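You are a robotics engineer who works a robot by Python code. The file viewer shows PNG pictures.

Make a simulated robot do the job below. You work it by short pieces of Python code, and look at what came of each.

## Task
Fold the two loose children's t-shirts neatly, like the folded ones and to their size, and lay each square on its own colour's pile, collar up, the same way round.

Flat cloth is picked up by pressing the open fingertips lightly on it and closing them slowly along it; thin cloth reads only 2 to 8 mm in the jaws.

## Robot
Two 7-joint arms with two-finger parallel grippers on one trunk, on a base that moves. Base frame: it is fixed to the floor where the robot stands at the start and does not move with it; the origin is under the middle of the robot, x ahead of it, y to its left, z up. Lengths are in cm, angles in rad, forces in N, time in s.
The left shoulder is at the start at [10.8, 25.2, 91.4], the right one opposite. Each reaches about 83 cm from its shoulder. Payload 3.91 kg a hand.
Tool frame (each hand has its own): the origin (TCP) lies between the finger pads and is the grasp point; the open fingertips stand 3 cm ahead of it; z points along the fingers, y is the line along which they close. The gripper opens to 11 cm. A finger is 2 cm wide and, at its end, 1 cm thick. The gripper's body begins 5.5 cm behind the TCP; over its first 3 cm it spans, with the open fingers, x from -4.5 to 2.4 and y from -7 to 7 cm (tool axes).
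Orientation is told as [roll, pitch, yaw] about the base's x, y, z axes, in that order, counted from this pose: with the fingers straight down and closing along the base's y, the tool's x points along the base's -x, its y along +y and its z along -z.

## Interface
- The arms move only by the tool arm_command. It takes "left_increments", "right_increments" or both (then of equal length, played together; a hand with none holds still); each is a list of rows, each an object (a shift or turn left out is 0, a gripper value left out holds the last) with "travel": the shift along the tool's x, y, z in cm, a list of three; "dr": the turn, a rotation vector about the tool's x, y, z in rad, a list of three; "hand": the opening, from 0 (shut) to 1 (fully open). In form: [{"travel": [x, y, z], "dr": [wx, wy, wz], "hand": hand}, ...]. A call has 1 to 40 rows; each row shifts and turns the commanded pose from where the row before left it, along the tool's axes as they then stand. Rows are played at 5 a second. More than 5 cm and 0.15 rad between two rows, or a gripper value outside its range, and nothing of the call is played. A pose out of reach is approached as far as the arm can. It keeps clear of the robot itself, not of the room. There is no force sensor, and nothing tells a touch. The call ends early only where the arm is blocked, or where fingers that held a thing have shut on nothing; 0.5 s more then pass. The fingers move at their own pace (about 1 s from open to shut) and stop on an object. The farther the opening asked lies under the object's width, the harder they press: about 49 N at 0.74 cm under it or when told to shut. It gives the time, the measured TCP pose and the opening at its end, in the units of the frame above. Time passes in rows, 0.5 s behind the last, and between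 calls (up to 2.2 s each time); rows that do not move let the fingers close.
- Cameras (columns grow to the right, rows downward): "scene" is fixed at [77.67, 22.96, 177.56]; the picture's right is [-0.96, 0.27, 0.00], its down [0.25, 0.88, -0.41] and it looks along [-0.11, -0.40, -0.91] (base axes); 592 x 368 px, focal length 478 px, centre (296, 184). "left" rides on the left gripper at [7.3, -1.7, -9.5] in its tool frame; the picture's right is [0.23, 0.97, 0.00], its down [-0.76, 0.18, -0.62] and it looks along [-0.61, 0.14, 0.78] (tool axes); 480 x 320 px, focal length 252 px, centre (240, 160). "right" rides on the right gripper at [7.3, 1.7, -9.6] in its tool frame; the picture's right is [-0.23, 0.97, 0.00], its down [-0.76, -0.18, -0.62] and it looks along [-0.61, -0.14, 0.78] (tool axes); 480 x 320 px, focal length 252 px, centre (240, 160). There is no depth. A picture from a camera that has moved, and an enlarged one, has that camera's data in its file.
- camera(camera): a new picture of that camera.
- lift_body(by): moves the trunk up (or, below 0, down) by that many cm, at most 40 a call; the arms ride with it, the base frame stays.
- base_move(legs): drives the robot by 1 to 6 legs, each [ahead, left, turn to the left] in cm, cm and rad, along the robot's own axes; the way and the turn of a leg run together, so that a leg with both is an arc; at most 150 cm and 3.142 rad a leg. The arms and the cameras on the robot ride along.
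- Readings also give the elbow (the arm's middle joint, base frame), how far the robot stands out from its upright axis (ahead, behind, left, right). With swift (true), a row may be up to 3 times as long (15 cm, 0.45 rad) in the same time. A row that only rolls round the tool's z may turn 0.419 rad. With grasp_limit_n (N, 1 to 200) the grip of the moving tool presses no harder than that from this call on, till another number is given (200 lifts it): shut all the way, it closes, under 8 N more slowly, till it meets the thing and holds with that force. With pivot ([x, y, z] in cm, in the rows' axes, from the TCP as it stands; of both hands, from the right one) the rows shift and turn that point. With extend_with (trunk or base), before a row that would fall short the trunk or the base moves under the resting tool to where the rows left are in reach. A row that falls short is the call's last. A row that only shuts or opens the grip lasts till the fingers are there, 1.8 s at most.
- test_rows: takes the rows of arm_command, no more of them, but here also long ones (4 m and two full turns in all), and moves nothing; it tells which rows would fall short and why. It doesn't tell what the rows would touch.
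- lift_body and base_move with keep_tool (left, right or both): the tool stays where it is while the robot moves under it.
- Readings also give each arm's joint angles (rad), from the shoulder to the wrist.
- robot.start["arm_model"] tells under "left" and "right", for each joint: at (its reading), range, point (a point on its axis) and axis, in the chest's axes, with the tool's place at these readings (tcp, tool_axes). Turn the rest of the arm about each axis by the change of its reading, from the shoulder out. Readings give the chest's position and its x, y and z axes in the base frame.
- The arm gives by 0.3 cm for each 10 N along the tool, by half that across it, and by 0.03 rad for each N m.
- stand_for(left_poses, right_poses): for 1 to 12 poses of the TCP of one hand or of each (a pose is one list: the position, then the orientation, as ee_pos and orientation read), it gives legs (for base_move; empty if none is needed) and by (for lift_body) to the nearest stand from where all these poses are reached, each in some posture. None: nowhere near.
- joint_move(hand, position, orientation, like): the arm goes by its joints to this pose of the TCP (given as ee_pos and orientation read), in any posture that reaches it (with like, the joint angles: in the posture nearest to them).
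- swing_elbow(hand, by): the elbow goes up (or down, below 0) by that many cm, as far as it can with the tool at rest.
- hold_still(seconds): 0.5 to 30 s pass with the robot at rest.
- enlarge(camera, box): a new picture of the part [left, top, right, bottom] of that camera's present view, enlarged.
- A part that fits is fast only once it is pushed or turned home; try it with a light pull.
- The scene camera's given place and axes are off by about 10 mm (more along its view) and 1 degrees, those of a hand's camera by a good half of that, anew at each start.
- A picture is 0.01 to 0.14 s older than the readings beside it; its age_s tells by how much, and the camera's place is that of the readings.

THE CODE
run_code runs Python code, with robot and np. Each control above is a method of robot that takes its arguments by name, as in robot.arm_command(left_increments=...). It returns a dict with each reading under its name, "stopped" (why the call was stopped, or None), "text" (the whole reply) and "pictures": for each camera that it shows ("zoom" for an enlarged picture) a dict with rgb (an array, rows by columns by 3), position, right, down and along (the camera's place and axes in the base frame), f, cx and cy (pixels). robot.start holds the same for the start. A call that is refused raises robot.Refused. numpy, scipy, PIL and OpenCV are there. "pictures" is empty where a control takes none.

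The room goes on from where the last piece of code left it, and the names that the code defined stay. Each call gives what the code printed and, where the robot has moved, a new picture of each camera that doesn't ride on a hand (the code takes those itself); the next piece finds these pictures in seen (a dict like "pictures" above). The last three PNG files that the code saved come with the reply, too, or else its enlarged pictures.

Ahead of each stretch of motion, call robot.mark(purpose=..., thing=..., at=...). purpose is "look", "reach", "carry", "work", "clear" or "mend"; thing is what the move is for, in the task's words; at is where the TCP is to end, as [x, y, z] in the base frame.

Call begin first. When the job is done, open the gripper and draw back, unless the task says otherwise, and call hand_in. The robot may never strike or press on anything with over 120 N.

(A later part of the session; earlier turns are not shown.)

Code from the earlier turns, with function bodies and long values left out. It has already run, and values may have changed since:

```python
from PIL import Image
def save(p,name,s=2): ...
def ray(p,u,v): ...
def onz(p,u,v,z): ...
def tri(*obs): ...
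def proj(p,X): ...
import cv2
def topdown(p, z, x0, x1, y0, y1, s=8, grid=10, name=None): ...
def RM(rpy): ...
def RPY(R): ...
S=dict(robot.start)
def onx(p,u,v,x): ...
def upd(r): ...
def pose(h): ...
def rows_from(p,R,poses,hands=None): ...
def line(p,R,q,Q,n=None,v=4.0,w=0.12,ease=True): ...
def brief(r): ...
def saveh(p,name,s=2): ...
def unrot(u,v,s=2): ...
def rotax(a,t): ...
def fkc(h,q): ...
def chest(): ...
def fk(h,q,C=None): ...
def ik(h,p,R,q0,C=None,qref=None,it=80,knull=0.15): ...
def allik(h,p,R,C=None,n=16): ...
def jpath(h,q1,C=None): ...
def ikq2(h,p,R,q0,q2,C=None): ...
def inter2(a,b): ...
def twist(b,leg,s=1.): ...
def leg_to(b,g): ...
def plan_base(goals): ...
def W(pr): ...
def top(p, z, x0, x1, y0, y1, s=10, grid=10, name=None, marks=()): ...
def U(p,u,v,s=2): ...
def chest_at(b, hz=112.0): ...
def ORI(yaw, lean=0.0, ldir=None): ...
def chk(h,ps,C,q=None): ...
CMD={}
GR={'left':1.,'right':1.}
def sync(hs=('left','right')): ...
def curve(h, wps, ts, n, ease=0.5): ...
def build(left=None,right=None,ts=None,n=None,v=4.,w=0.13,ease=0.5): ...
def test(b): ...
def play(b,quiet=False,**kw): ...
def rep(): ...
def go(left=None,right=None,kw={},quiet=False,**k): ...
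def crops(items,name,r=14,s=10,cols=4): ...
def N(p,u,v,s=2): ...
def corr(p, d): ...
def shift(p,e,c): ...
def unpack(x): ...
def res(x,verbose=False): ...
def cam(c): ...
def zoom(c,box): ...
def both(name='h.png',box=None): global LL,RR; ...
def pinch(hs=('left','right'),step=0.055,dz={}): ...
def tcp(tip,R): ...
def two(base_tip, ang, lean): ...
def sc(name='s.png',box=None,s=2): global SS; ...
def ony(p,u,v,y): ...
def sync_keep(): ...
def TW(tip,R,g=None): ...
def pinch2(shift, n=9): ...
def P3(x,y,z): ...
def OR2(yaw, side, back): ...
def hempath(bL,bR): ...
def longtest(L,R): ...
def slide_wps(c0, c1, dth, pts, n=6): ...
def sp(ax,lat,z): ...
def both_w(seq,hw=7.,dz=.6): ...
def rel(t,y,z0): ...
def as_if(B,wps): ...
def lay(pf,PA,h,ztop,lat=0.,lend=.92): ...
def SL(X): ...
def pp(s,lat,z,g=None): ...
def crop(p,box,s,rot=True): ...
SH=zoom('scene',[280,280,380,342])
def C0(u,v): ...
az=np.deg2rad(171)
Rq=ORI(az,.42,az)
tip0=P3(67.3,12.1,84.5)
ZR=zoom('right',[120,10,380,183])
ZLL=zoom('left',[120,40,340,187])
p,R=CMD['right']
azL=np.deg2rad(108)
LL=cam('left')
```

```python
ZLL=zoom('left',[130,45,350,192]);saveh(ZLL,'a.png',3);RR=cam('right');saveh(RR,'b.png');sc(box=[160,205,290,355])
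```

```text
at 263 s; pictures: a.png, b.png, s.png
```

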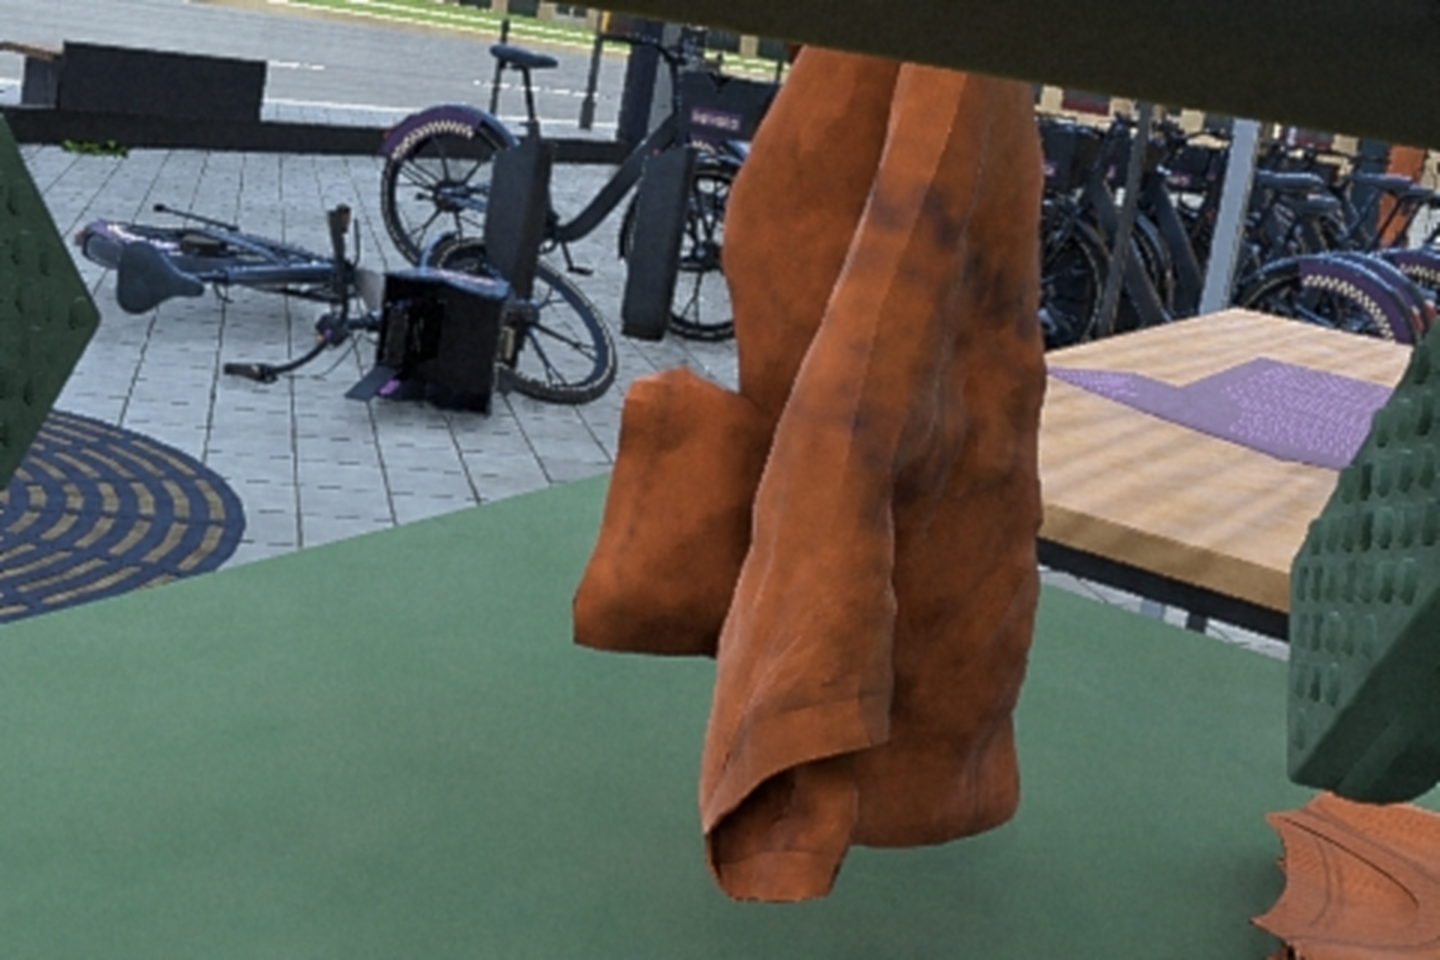

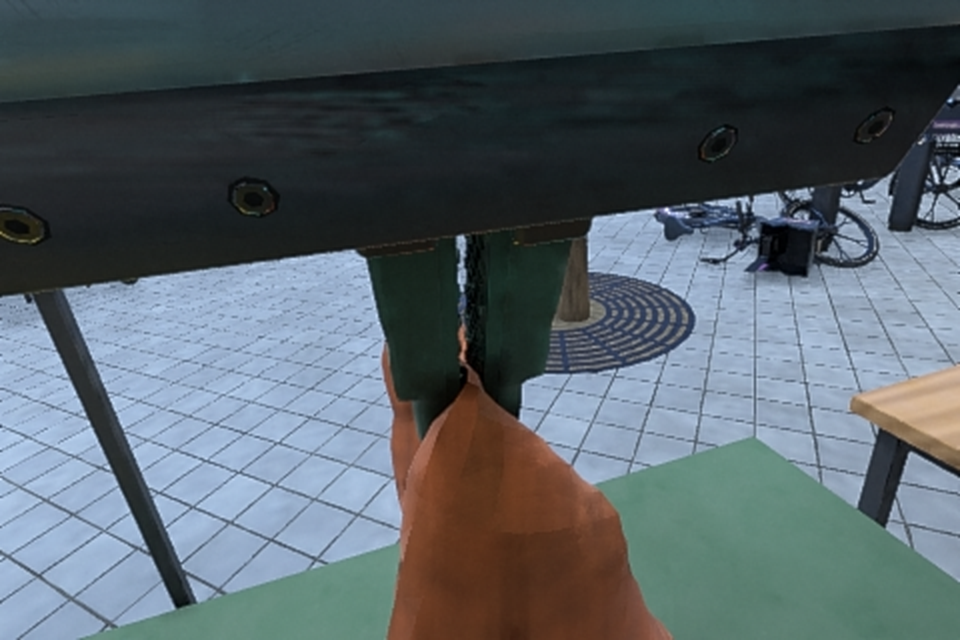

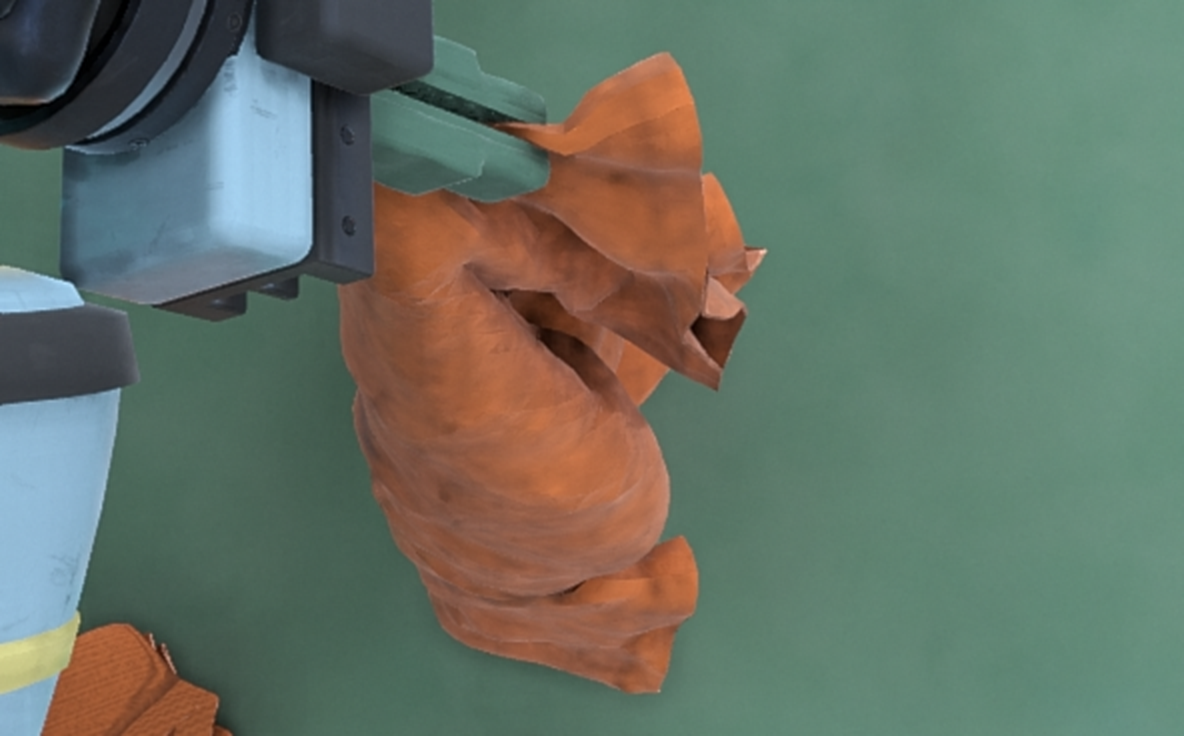

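```python
print('sleeve top',tri(U(ZLL,683,368,3),N(SS,682,537)),'sleeve low',tri(U(ZLL,575,640,3),N(SS,660,692)))
print('collar',tri(U(ZLL,705,833,3),N(SS,765,250)),tri(U(ZLL,888,740,3),N(SS,707,175)))
robot.mark(purpose='look',thing='the hanging orange t-shirt: its hem corners',at=[88,-36,113])
azL=np.deg2rad(97)
go([(P3(86,-34,114),ORI(azL,1.0,azL))],None,v=3.5)
LL=cam('left');saveh(LL,'a.png');ZLL=zoom('left',[100,20,370,200]);saveh(ZLL,'b.png',3)
```

```text
sleeve top (array([77.87,  6.61, 96.41]), [3.59, 3.59]) sleeve low (array([77.78,  8.08, 84.28]), [6.79, 6.79])
collar (array([78.79, -3.13, 82.64]), [3.37, 3.37]) (array([82.68, -4.51, 88.78]), [5.74, 5.74])
6 rows: every row is in reach
left [ 85.99 -33.91 114.02] off [-0.01  0.09  0.02] rot [-0.002  0.001  0.002] w 10.89 q [ 1.89  1.17 -0.91  1.59  2.31 -1.44 -0.86]
right [ 83.42   0.94 120.59] off [-0.    0.16 -0.04] rot [ 0.001 -0.003  0.001] w 0.36 q [ 2.54  0.2  -1.39  1.4   1.49 -1.78  1.28]
t 265.4 chest [133.52, -4.28, 112.06]
at 265 s; pictures: scene, a.png, b.png
```

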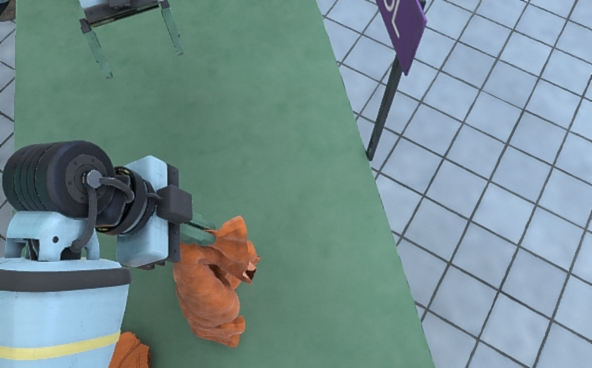

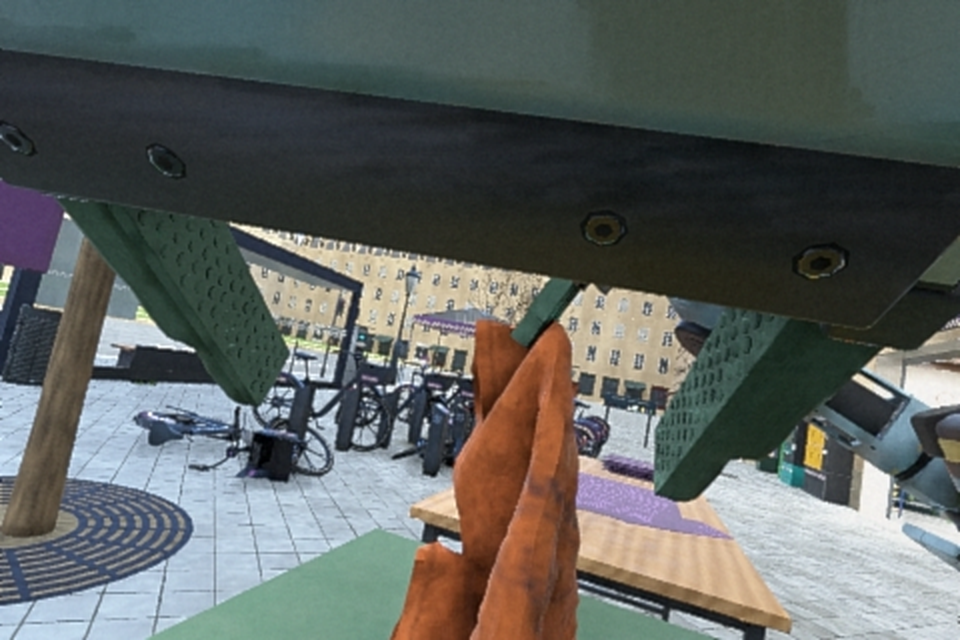

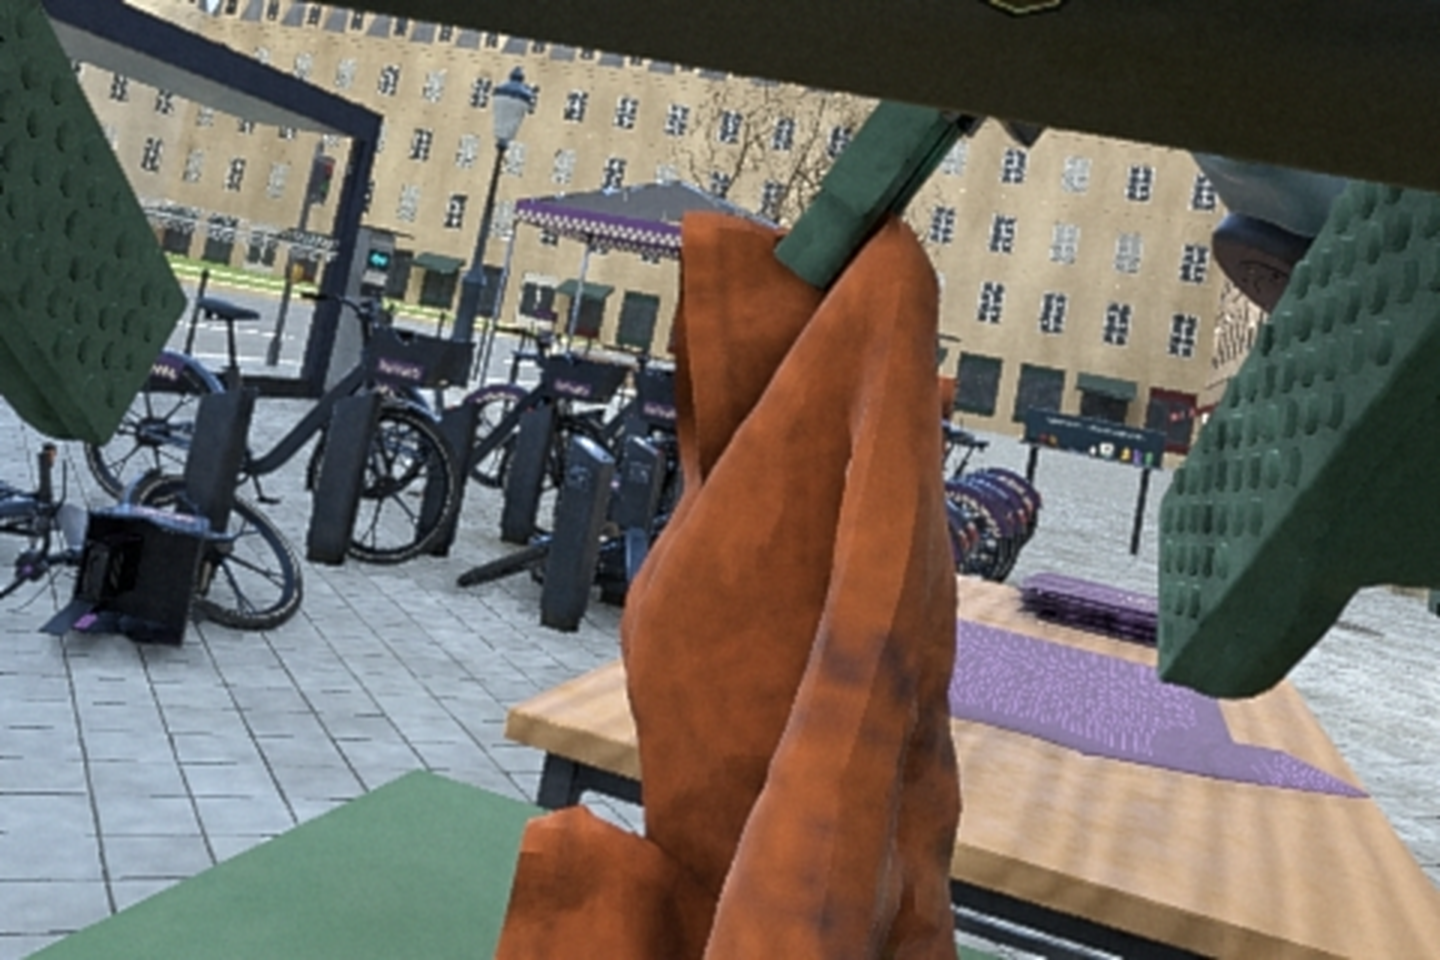

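```python
az2=np.deg2rad(250)
robot.mark(purpose='work',thing='the orange t-shirt: turn its hem corners to the left hand',at=[85,-2,124])
go([(P3(86,-34,116),ORI(azL,.85,azL))],[TW(P3(85,-3,122),ORI(az2,.5,az2))],v=3,w=.09,ease=.8)
upd(robot.hold_still(seconds=4))
LL=cam('left');saveh(LL,'a.png');ZLL=zoom('left',[100,0,385,190]);saveh(ZLL,'b.png',3);sc(box=[110,130,290,340])
```

```text
22 rows: every row is in reach
left [ 85.98 -33.94 115.96] off [-0.02  0.06 -0.04] rot [ 0.002 -0.001  0.002] w 10.89 q [ 2.01  1.1  -0.93  1.55  2.2  -1.58 -0.76]
right [ 85.47  -1.55 124.62] off [-0.02  0.1  -0.01] rot [-0.003 -0.001 -0.   ] w 0.36 q [ 2.41  0.25 -1.1   1.25  1.81 -1.68 -0.1 ]
t 270.1 chest [133.52, -4.28, 112.07]
at 274 s; pictures: scene, a.png, b.png, s.png
```

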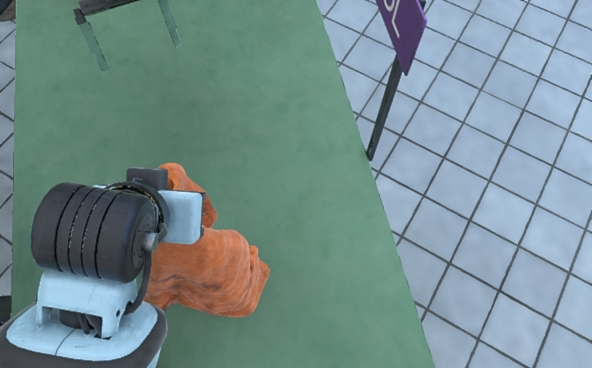

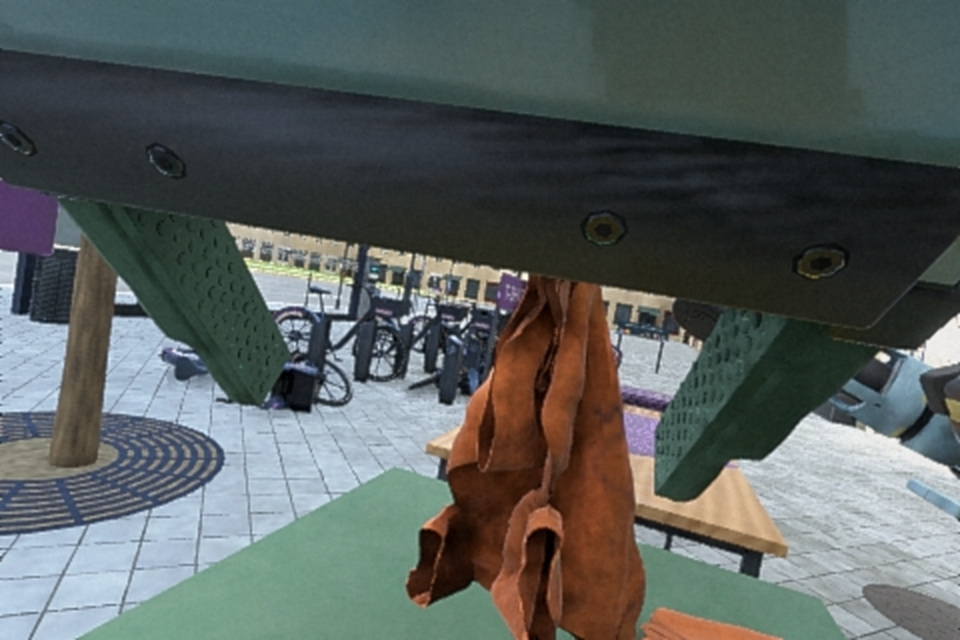

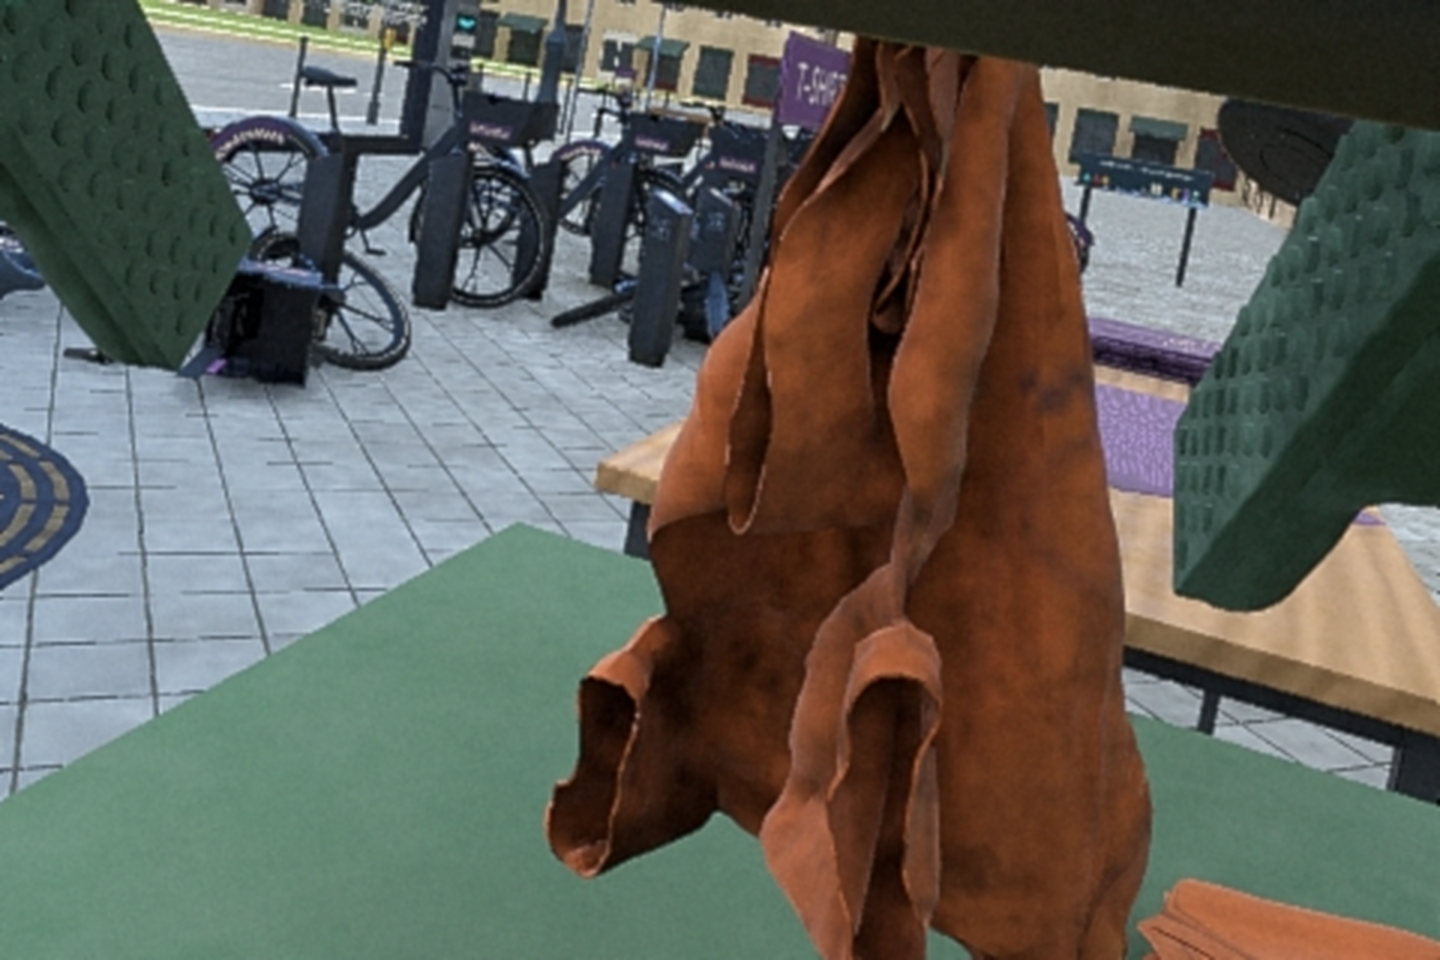

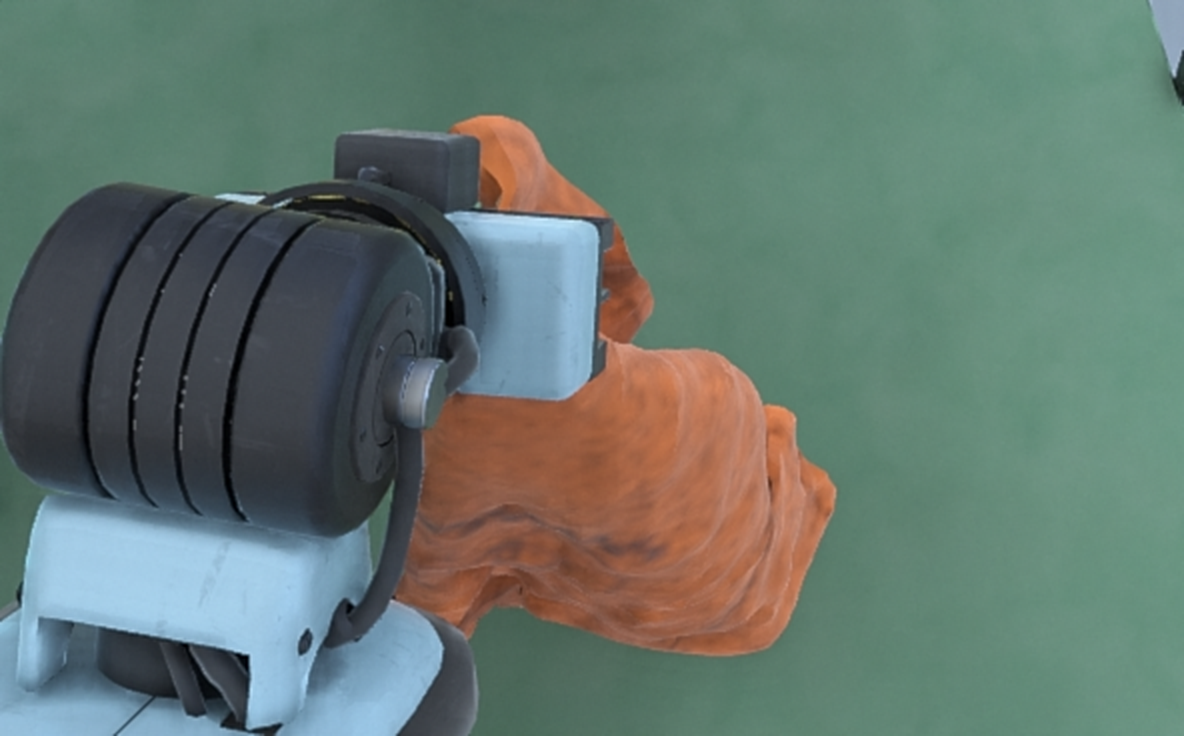

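```python
pl=cam('left'); pr=cam('right'); ps=cam('scene')
saveh(pl,'l.png',2); saveh(pr,'r.png',2); save(ps,'s.png',2)
print(S.keys())
```

```text
dict_keys(['stopped', 'text', 'clock', 'left_ee_pos', 'left_orientation', 'left_gripper_width', 'left_joint angles', 'left_elbow', 'right_ee_pos', 'right_orientation', 'right_gripper_width', 'right_joint angles', 'right_elbow', 'trunk travel left (down, up)', 'robot x, y, heading', 'stands out', 'chest position', 'chest axes', 'pictures', 'arm_model', "left joints allow a turn about the tool's z of", "right joints allow a turn about the tool's z of", 'cut short'])
at 274 s; pictures: l.png, r.png, s.png
```

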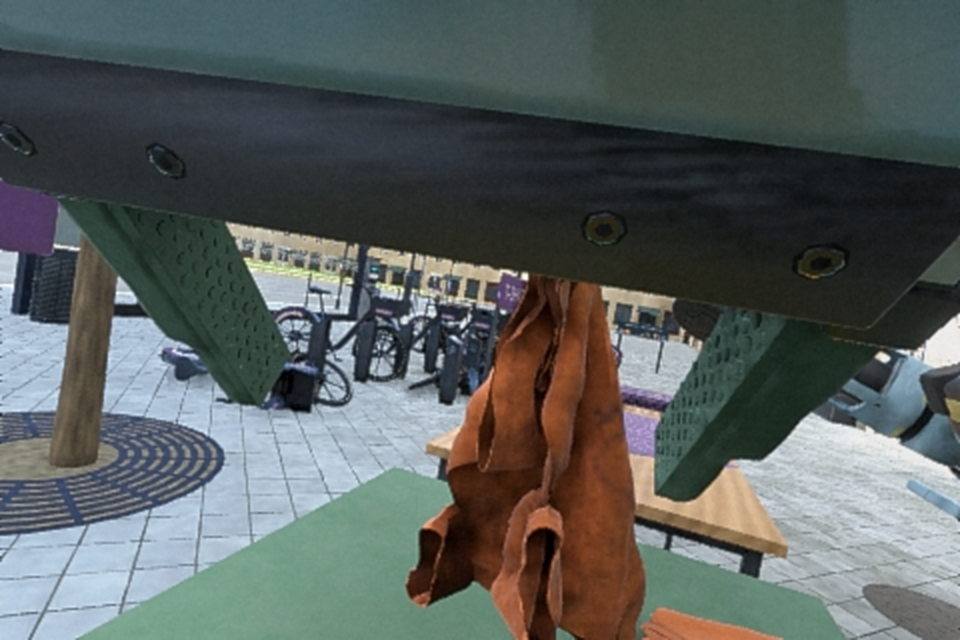

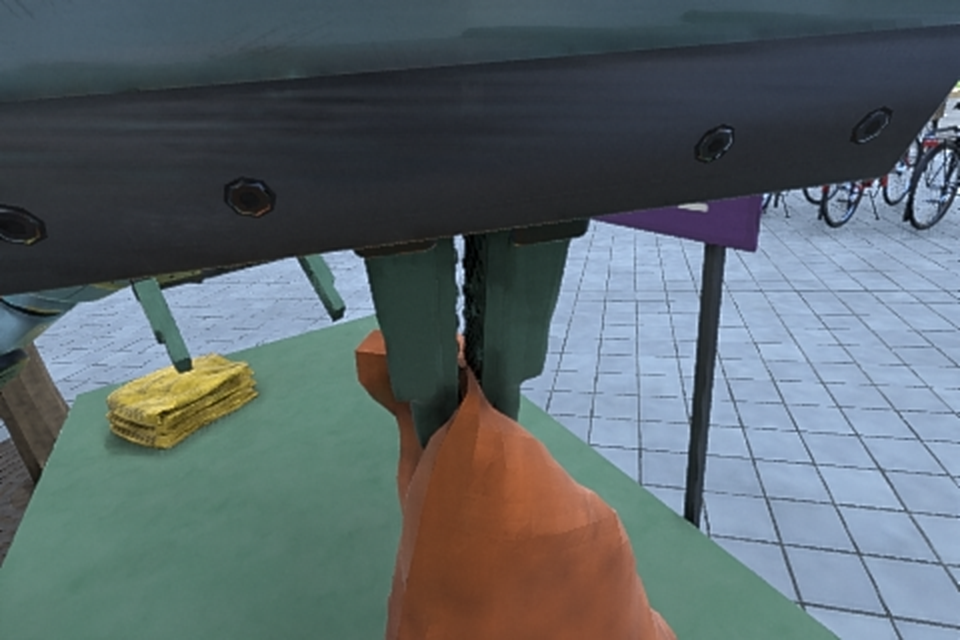

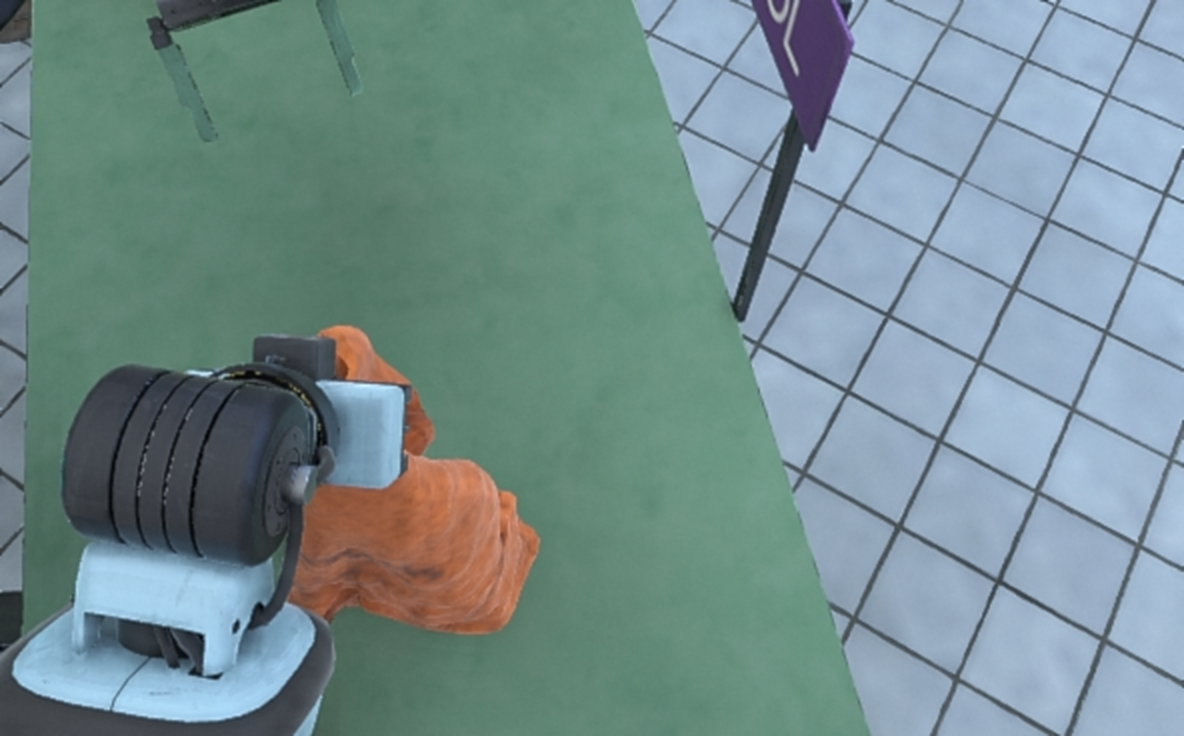

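```python
print(S['text'])
ZA=zoom('left',[150,20,300,190]); print(ZA['rgb'].shape); saveh(ZA,'za.png',3)
ZB=zoom('left',[180,70,270,185]); print(ZB['rgb'].shape); saveh(ZB,'zb.png',3)
print(ZA['position'],ZA['along'])
```

```text
clock: 274.3
left_ee_pos: [85.98, -33.93, 115.97]
left_orientation: [-0.002, -0.854, 1.696]
left_gripper_width: 10.89
left_joint angles: [2.009, 1.1, -0.929, 1.552, 2.196, -1.58, -0.763]
left_elbow: [112.09, -57.11, 111.71]
right_ee_pos: [85.46, -1.54, 124.59]
right_orientation: [0.003, -0.503, -1.923]
right_gripper_width: 0.36
right_joint angles: [2.41, 0.246, -1.1, 1.251, 1.81, -1.684, -0.098]
right_elbow: [102.52, 27.8, 123.19]
trunk travel left (down, up): [-37.5, 13.9]
robot x, y, heading: [138.72, -4.77, 3.094]
stands out: [59.0, 30.0, 61.0, 39.0]
chest position: [133.52, -4.27, 112.07]
chest axes: [[-0.8741, 0.0389, -0.4842], [-0.0445, -0.999, 0.0], [-0.4837, 0.0216, 0.875]]
(320, 480, 3)
(320, 480, 3)
[ 89.46498628 -44.89548629 117.49306243] [-0.25987696  0.96399247 -0.05559318]
at 274 s; pictures: za.png, zb.png
```

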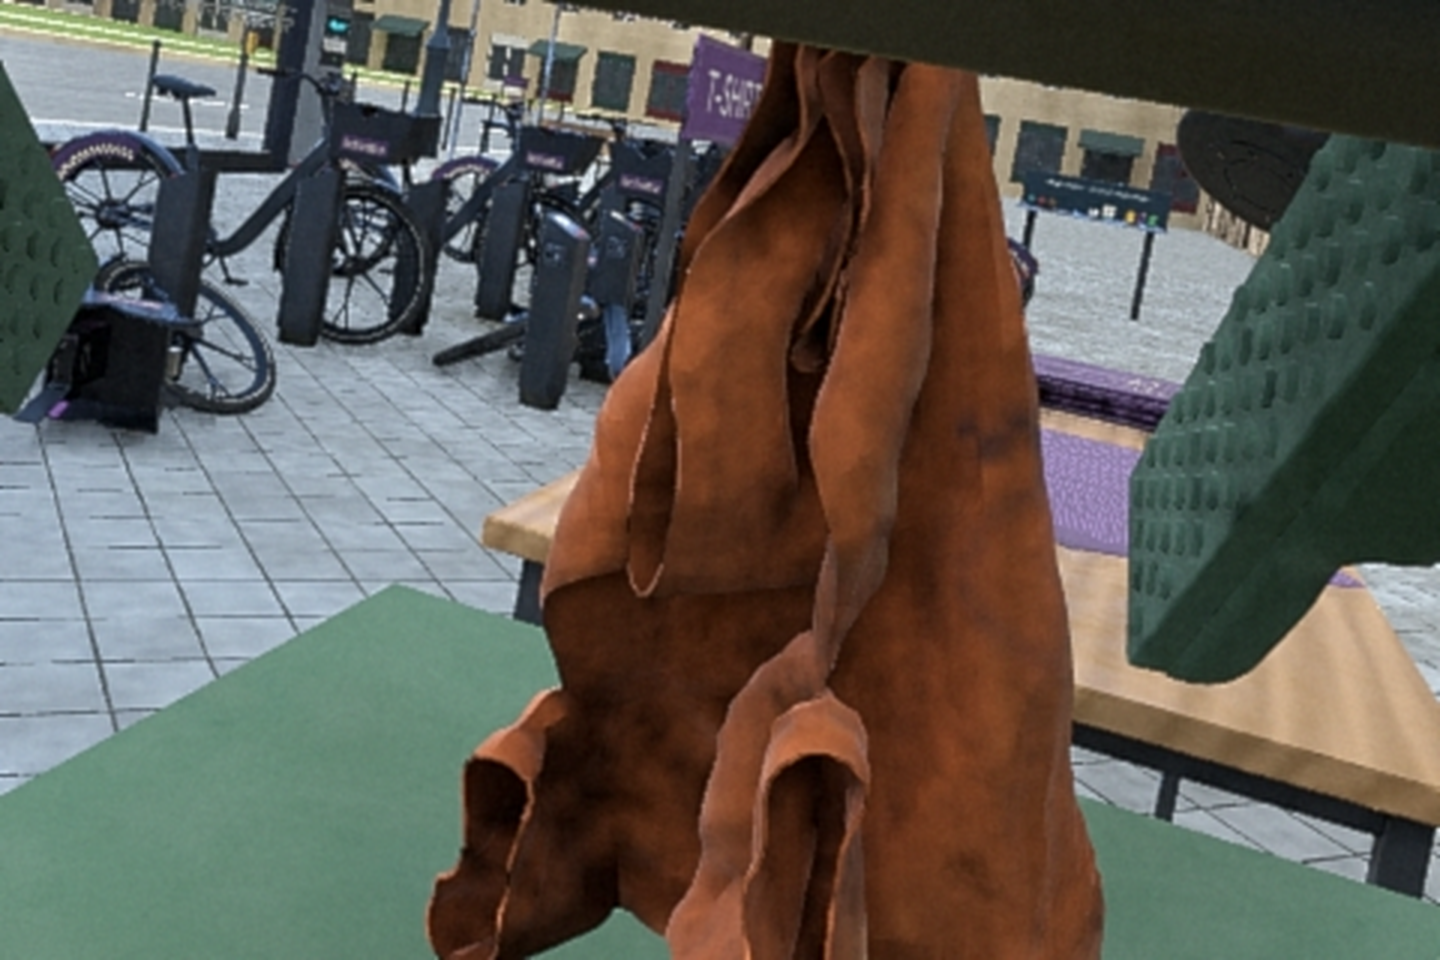

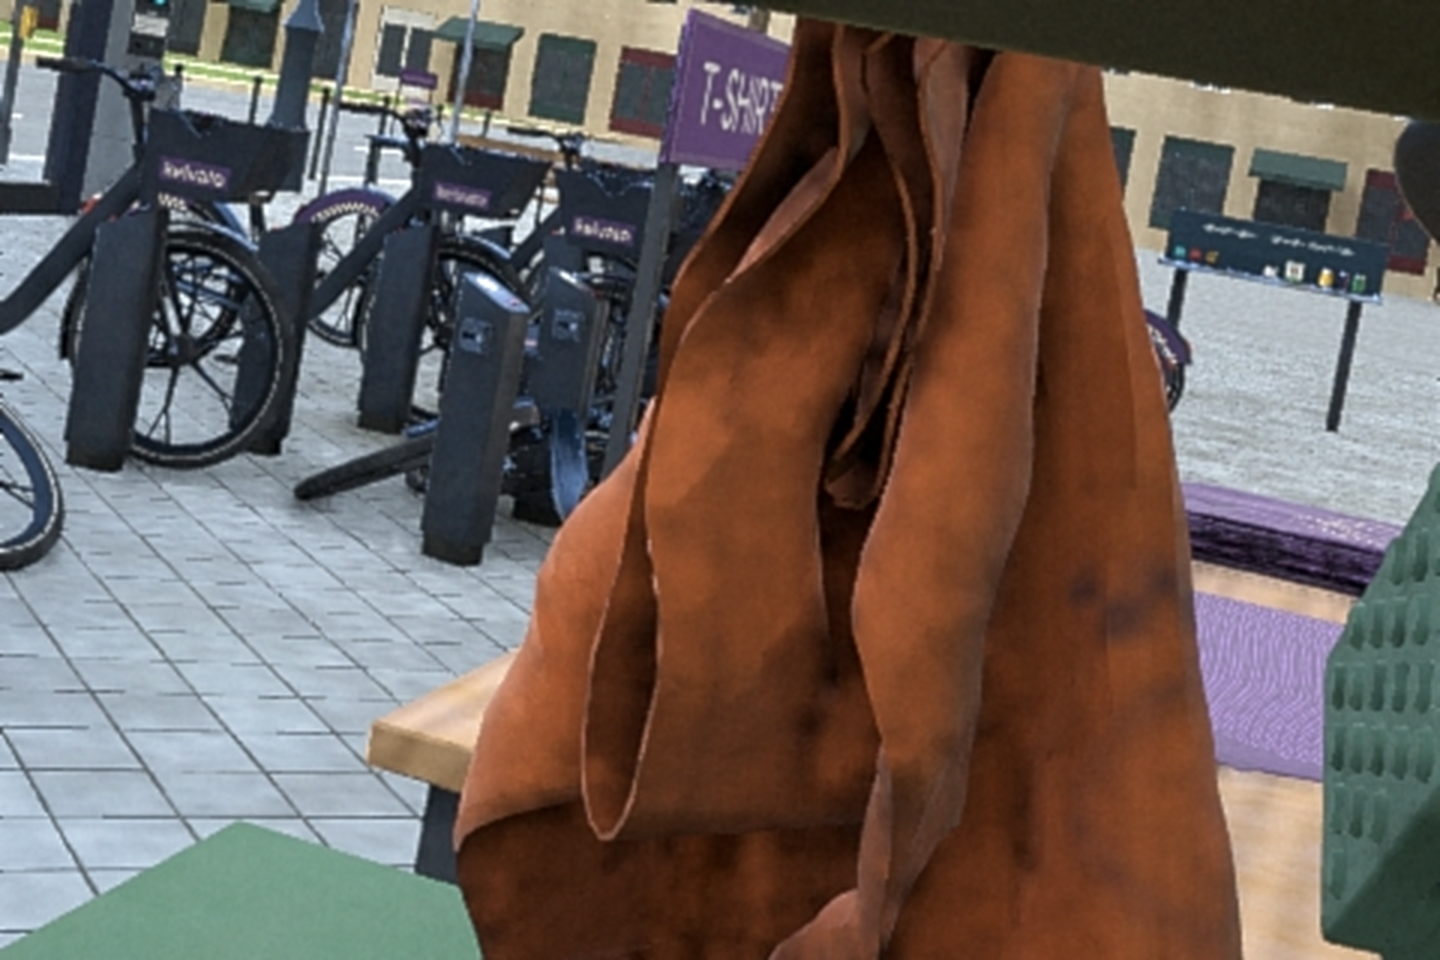

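```python
sc('s.png',[110,140,300,330],2)
ZR=zoom('right',[230,0,400,170]); saveh(ZR,'zr.png',2)
ZC=zoom('left',[150,0,300,100]); saveh(ZC,'zc.png',3)
for nm,(u,v) in dict(cornerA=(643,595),armA=(560,690),cuffAtop=(485,757),cuffAbot=(450,955),armB=(820,690),cuffBtop=(815,755),top=(950,70),c2=(810,368)).items():
    print(nm,[np.round(ony(*U(ZA,u,v,3),y),1).tolist() for y in(-14,-9,-4,1)])
```

```text
cornerA [[83.0, -14.0, 106.3], [82.0, -9.0, 104.5], [80.9, -4.0, 102.7], [79.9, 1.0, 100.9]]
armA [[81.5, -14.0, 103.6], [80.2, -9.0, 101.4], [78.9, -4.0, 99.1], [77.6, 1.0, 96.9]]
cuffAtop [[80.0, -14.0, 101.6], [78.5, -9.0, 99.0], [77.0, -4.0, 96.4], [75.4, 1.0, 93.9]]
cuffAbot [[80.0, -14.0, 96.7], [78.5, -9.0, 93.4], [76.9, -4.0, 90.0], [75.4, 1.0, 86.7]]
armB [[87.3, -14.0, 105.3], [86.9, -9.0, 103.3], [86.6, -4.0, 101.3], [86.2, 1.0, 99.4]]
cuffBtop [[87.4, -14.0, 103.9], [87.1, -9.0, 101.7], [86.8, -4.0, 99.4], [86.4, 1.0, 97.2]]
top [[87.6, -14.0, 119.0], [87.3, -9.0, 119.3], [87.0, -4.0, 119.5], [86.7, 1.0, 119.8]]
c2 [[85.8, -14.0, 112.2], [85.2, -9.0, 111.3], [84.6, -4.0, 110.4], [84.0, 1.0, 109.6]]
at 274 s; pictures: s.png, zr.png, zc.png
```

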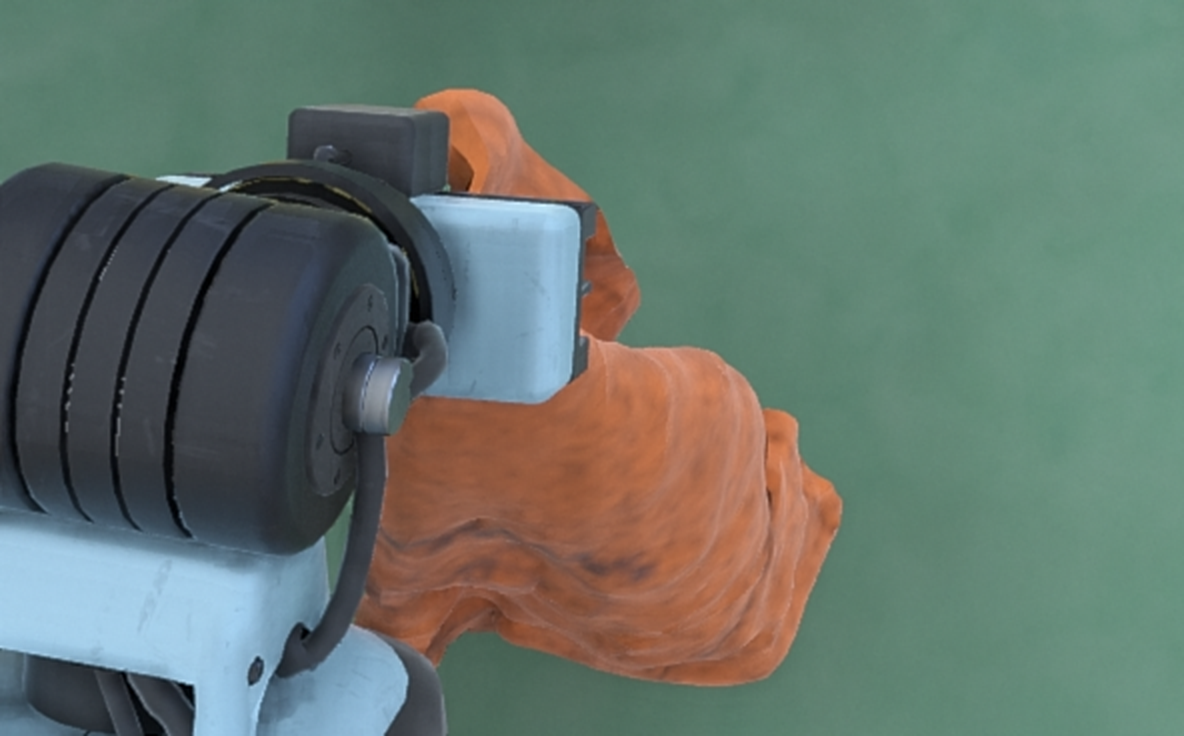

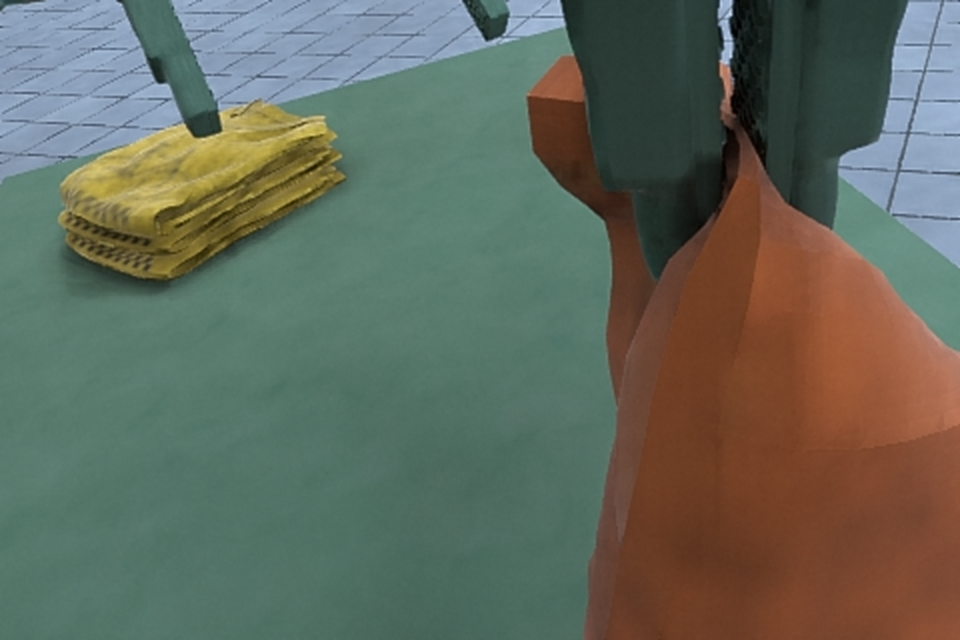

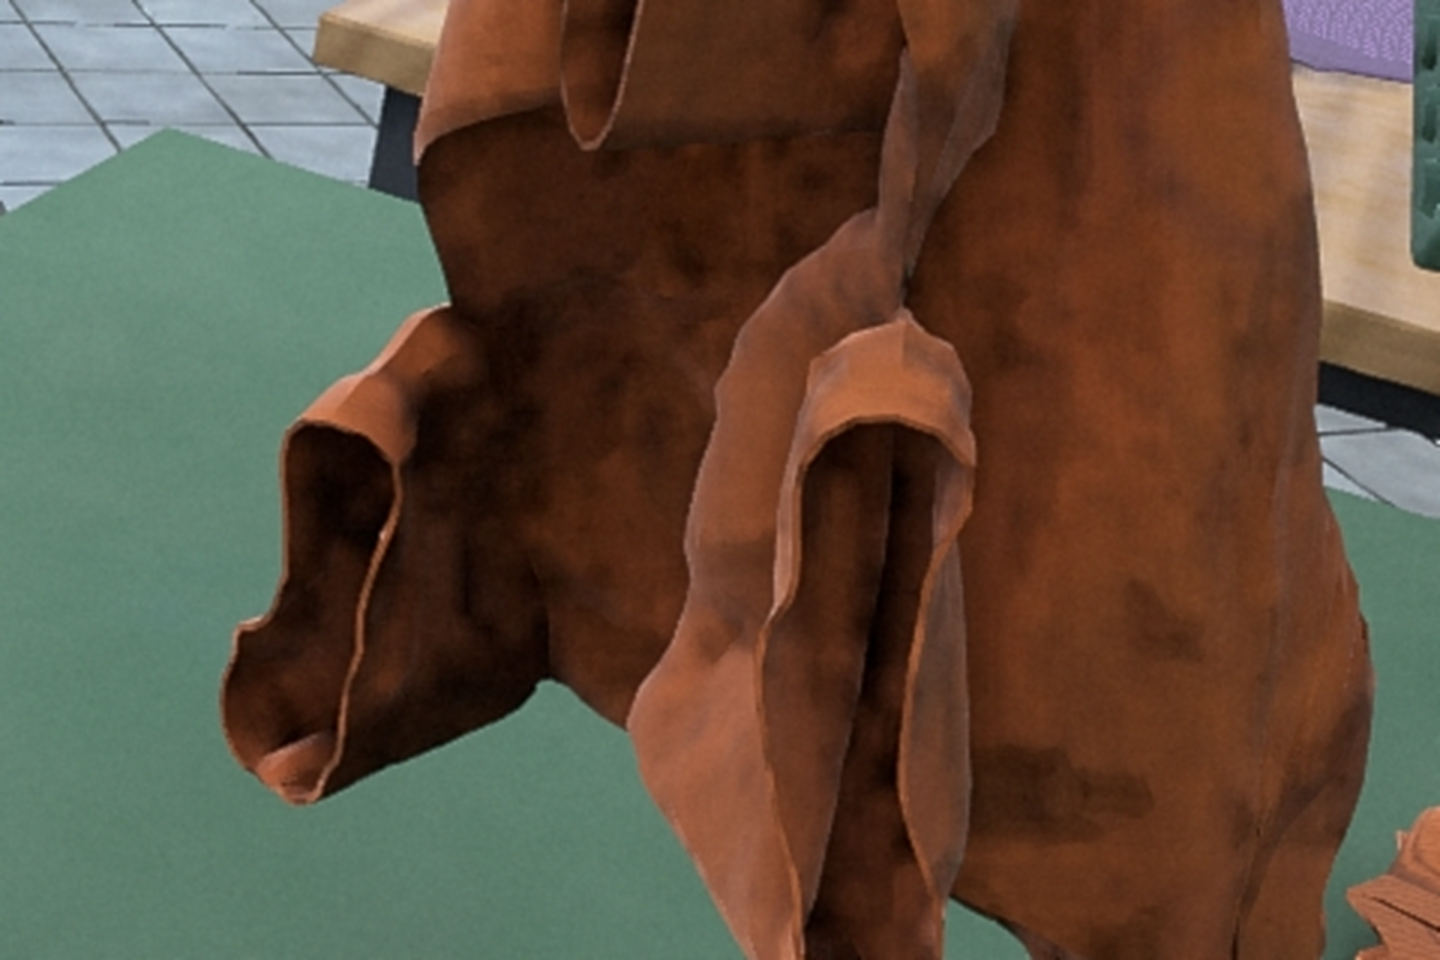

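```python
print(S['clock'],S['left_ee_pos'],S['right_ee_pos'])
im=np.ascontiguousarray(np.array(Image.fromarray(SS['rgb'].astype(np.uint8)).resize((1184,736),Image.LANCZOS)))
for nm,(u,v),c in [('Atop',(320,422),(255,0,0)),('Abot',(305,800),(255,255,0)),('Btop',(875,417),(0,0,255)),('Bmid',(800,900),(255,255,255)),('cA',(592,147),(255,0,255)),('Barm',(905,300),(0,255,255))]:
    for y in range(-24,9,4):
        P=ony(*U(ZC,u,v,3),y);q=np.array(proj(SS,P))[:2]*2
        cv2.circle(im,tuple(int(a) for a in q),4,c,-1);cv2.putText(im,'%d'%y,(int(q[0])+5,int(q[1])),0,.45,c,1)
Image.fromarray(im).save('s.png')
```

```text
274.3 [85.98, -33.93, 115.97] [85.46, -1.54, 124.59]
at 274 s; pictures: s.png
```

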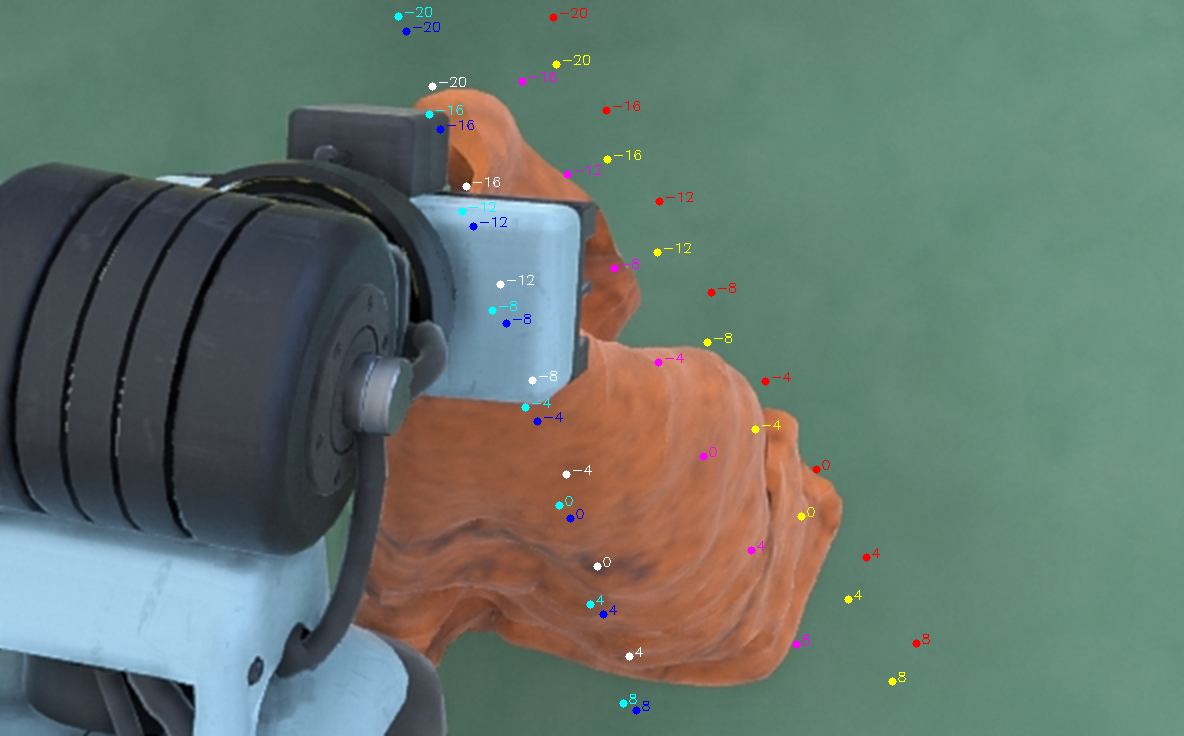

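```python
d=np.radians
RG=ORI(d(93),1.22,d(93));G=np.array([87.5,-18,97.8])
pre=G-9.5*RG[:,2]
robot.mark(purpose='reach',thing='orange t-shirt sleeve',at=[float(a) for a in tcp(pre,RG)])
go([TW(pre,RG,.6)])
L1=cam('left');saveh(L1,'l.png',2)
```

```text
5 rows: every row is in reach
left [ 88.05 -29.66 102.06] off [-0.06  0.06 -0.04] rot [ 0.002  0.005 -0.002] w 6.57 q [ 1.49  1.23 -0.92  1.76  2.52 -1.11 -1.24]
right [ 85.46  -1.54 124.6 ] off [-0.03  0.11 -0.03] rot [-0.004 -0.001 -0.002] w 0.36 q [ 2.41  0.25 -1.1   1.25  1.81 -1.68 -0.1 ]
t 275.7 chest [133.52, -4.28, 112.08]
at 276 s; pictures: scene, l.png
```

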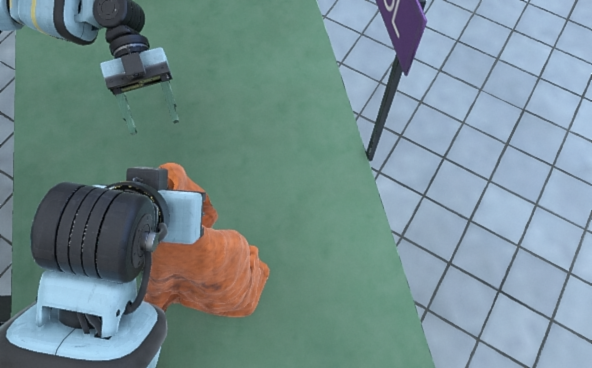

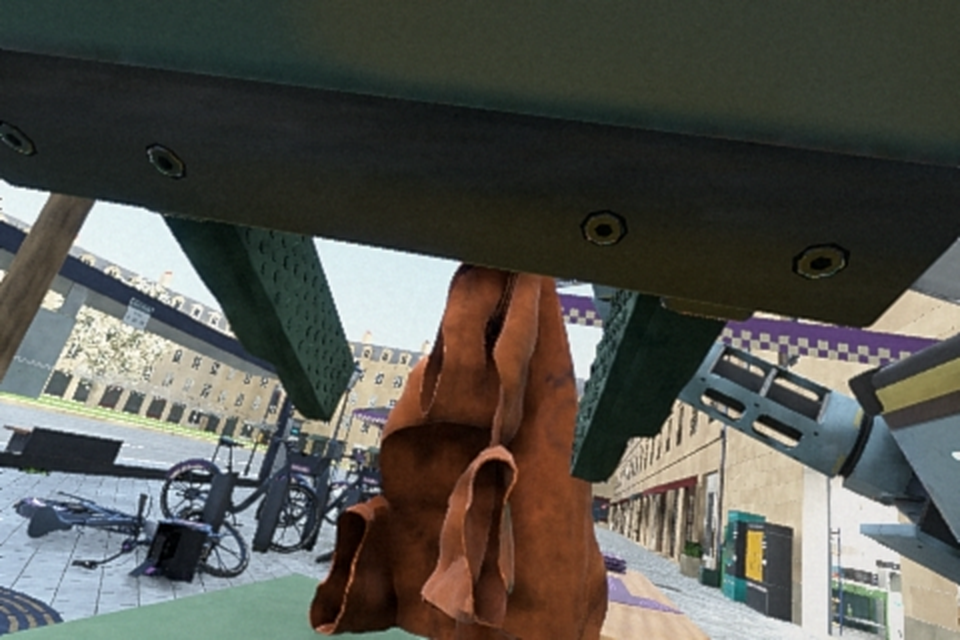

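```python
ZD=zoom('left',[170,0,330,110]); saveh(ZD,'zd.png',3)
ZE=zoom('left',[170,70,330,190]); saveh(ZE,'ze.png',3)
```

```text
at 276 s; pictures: zd.png, ze.png
```

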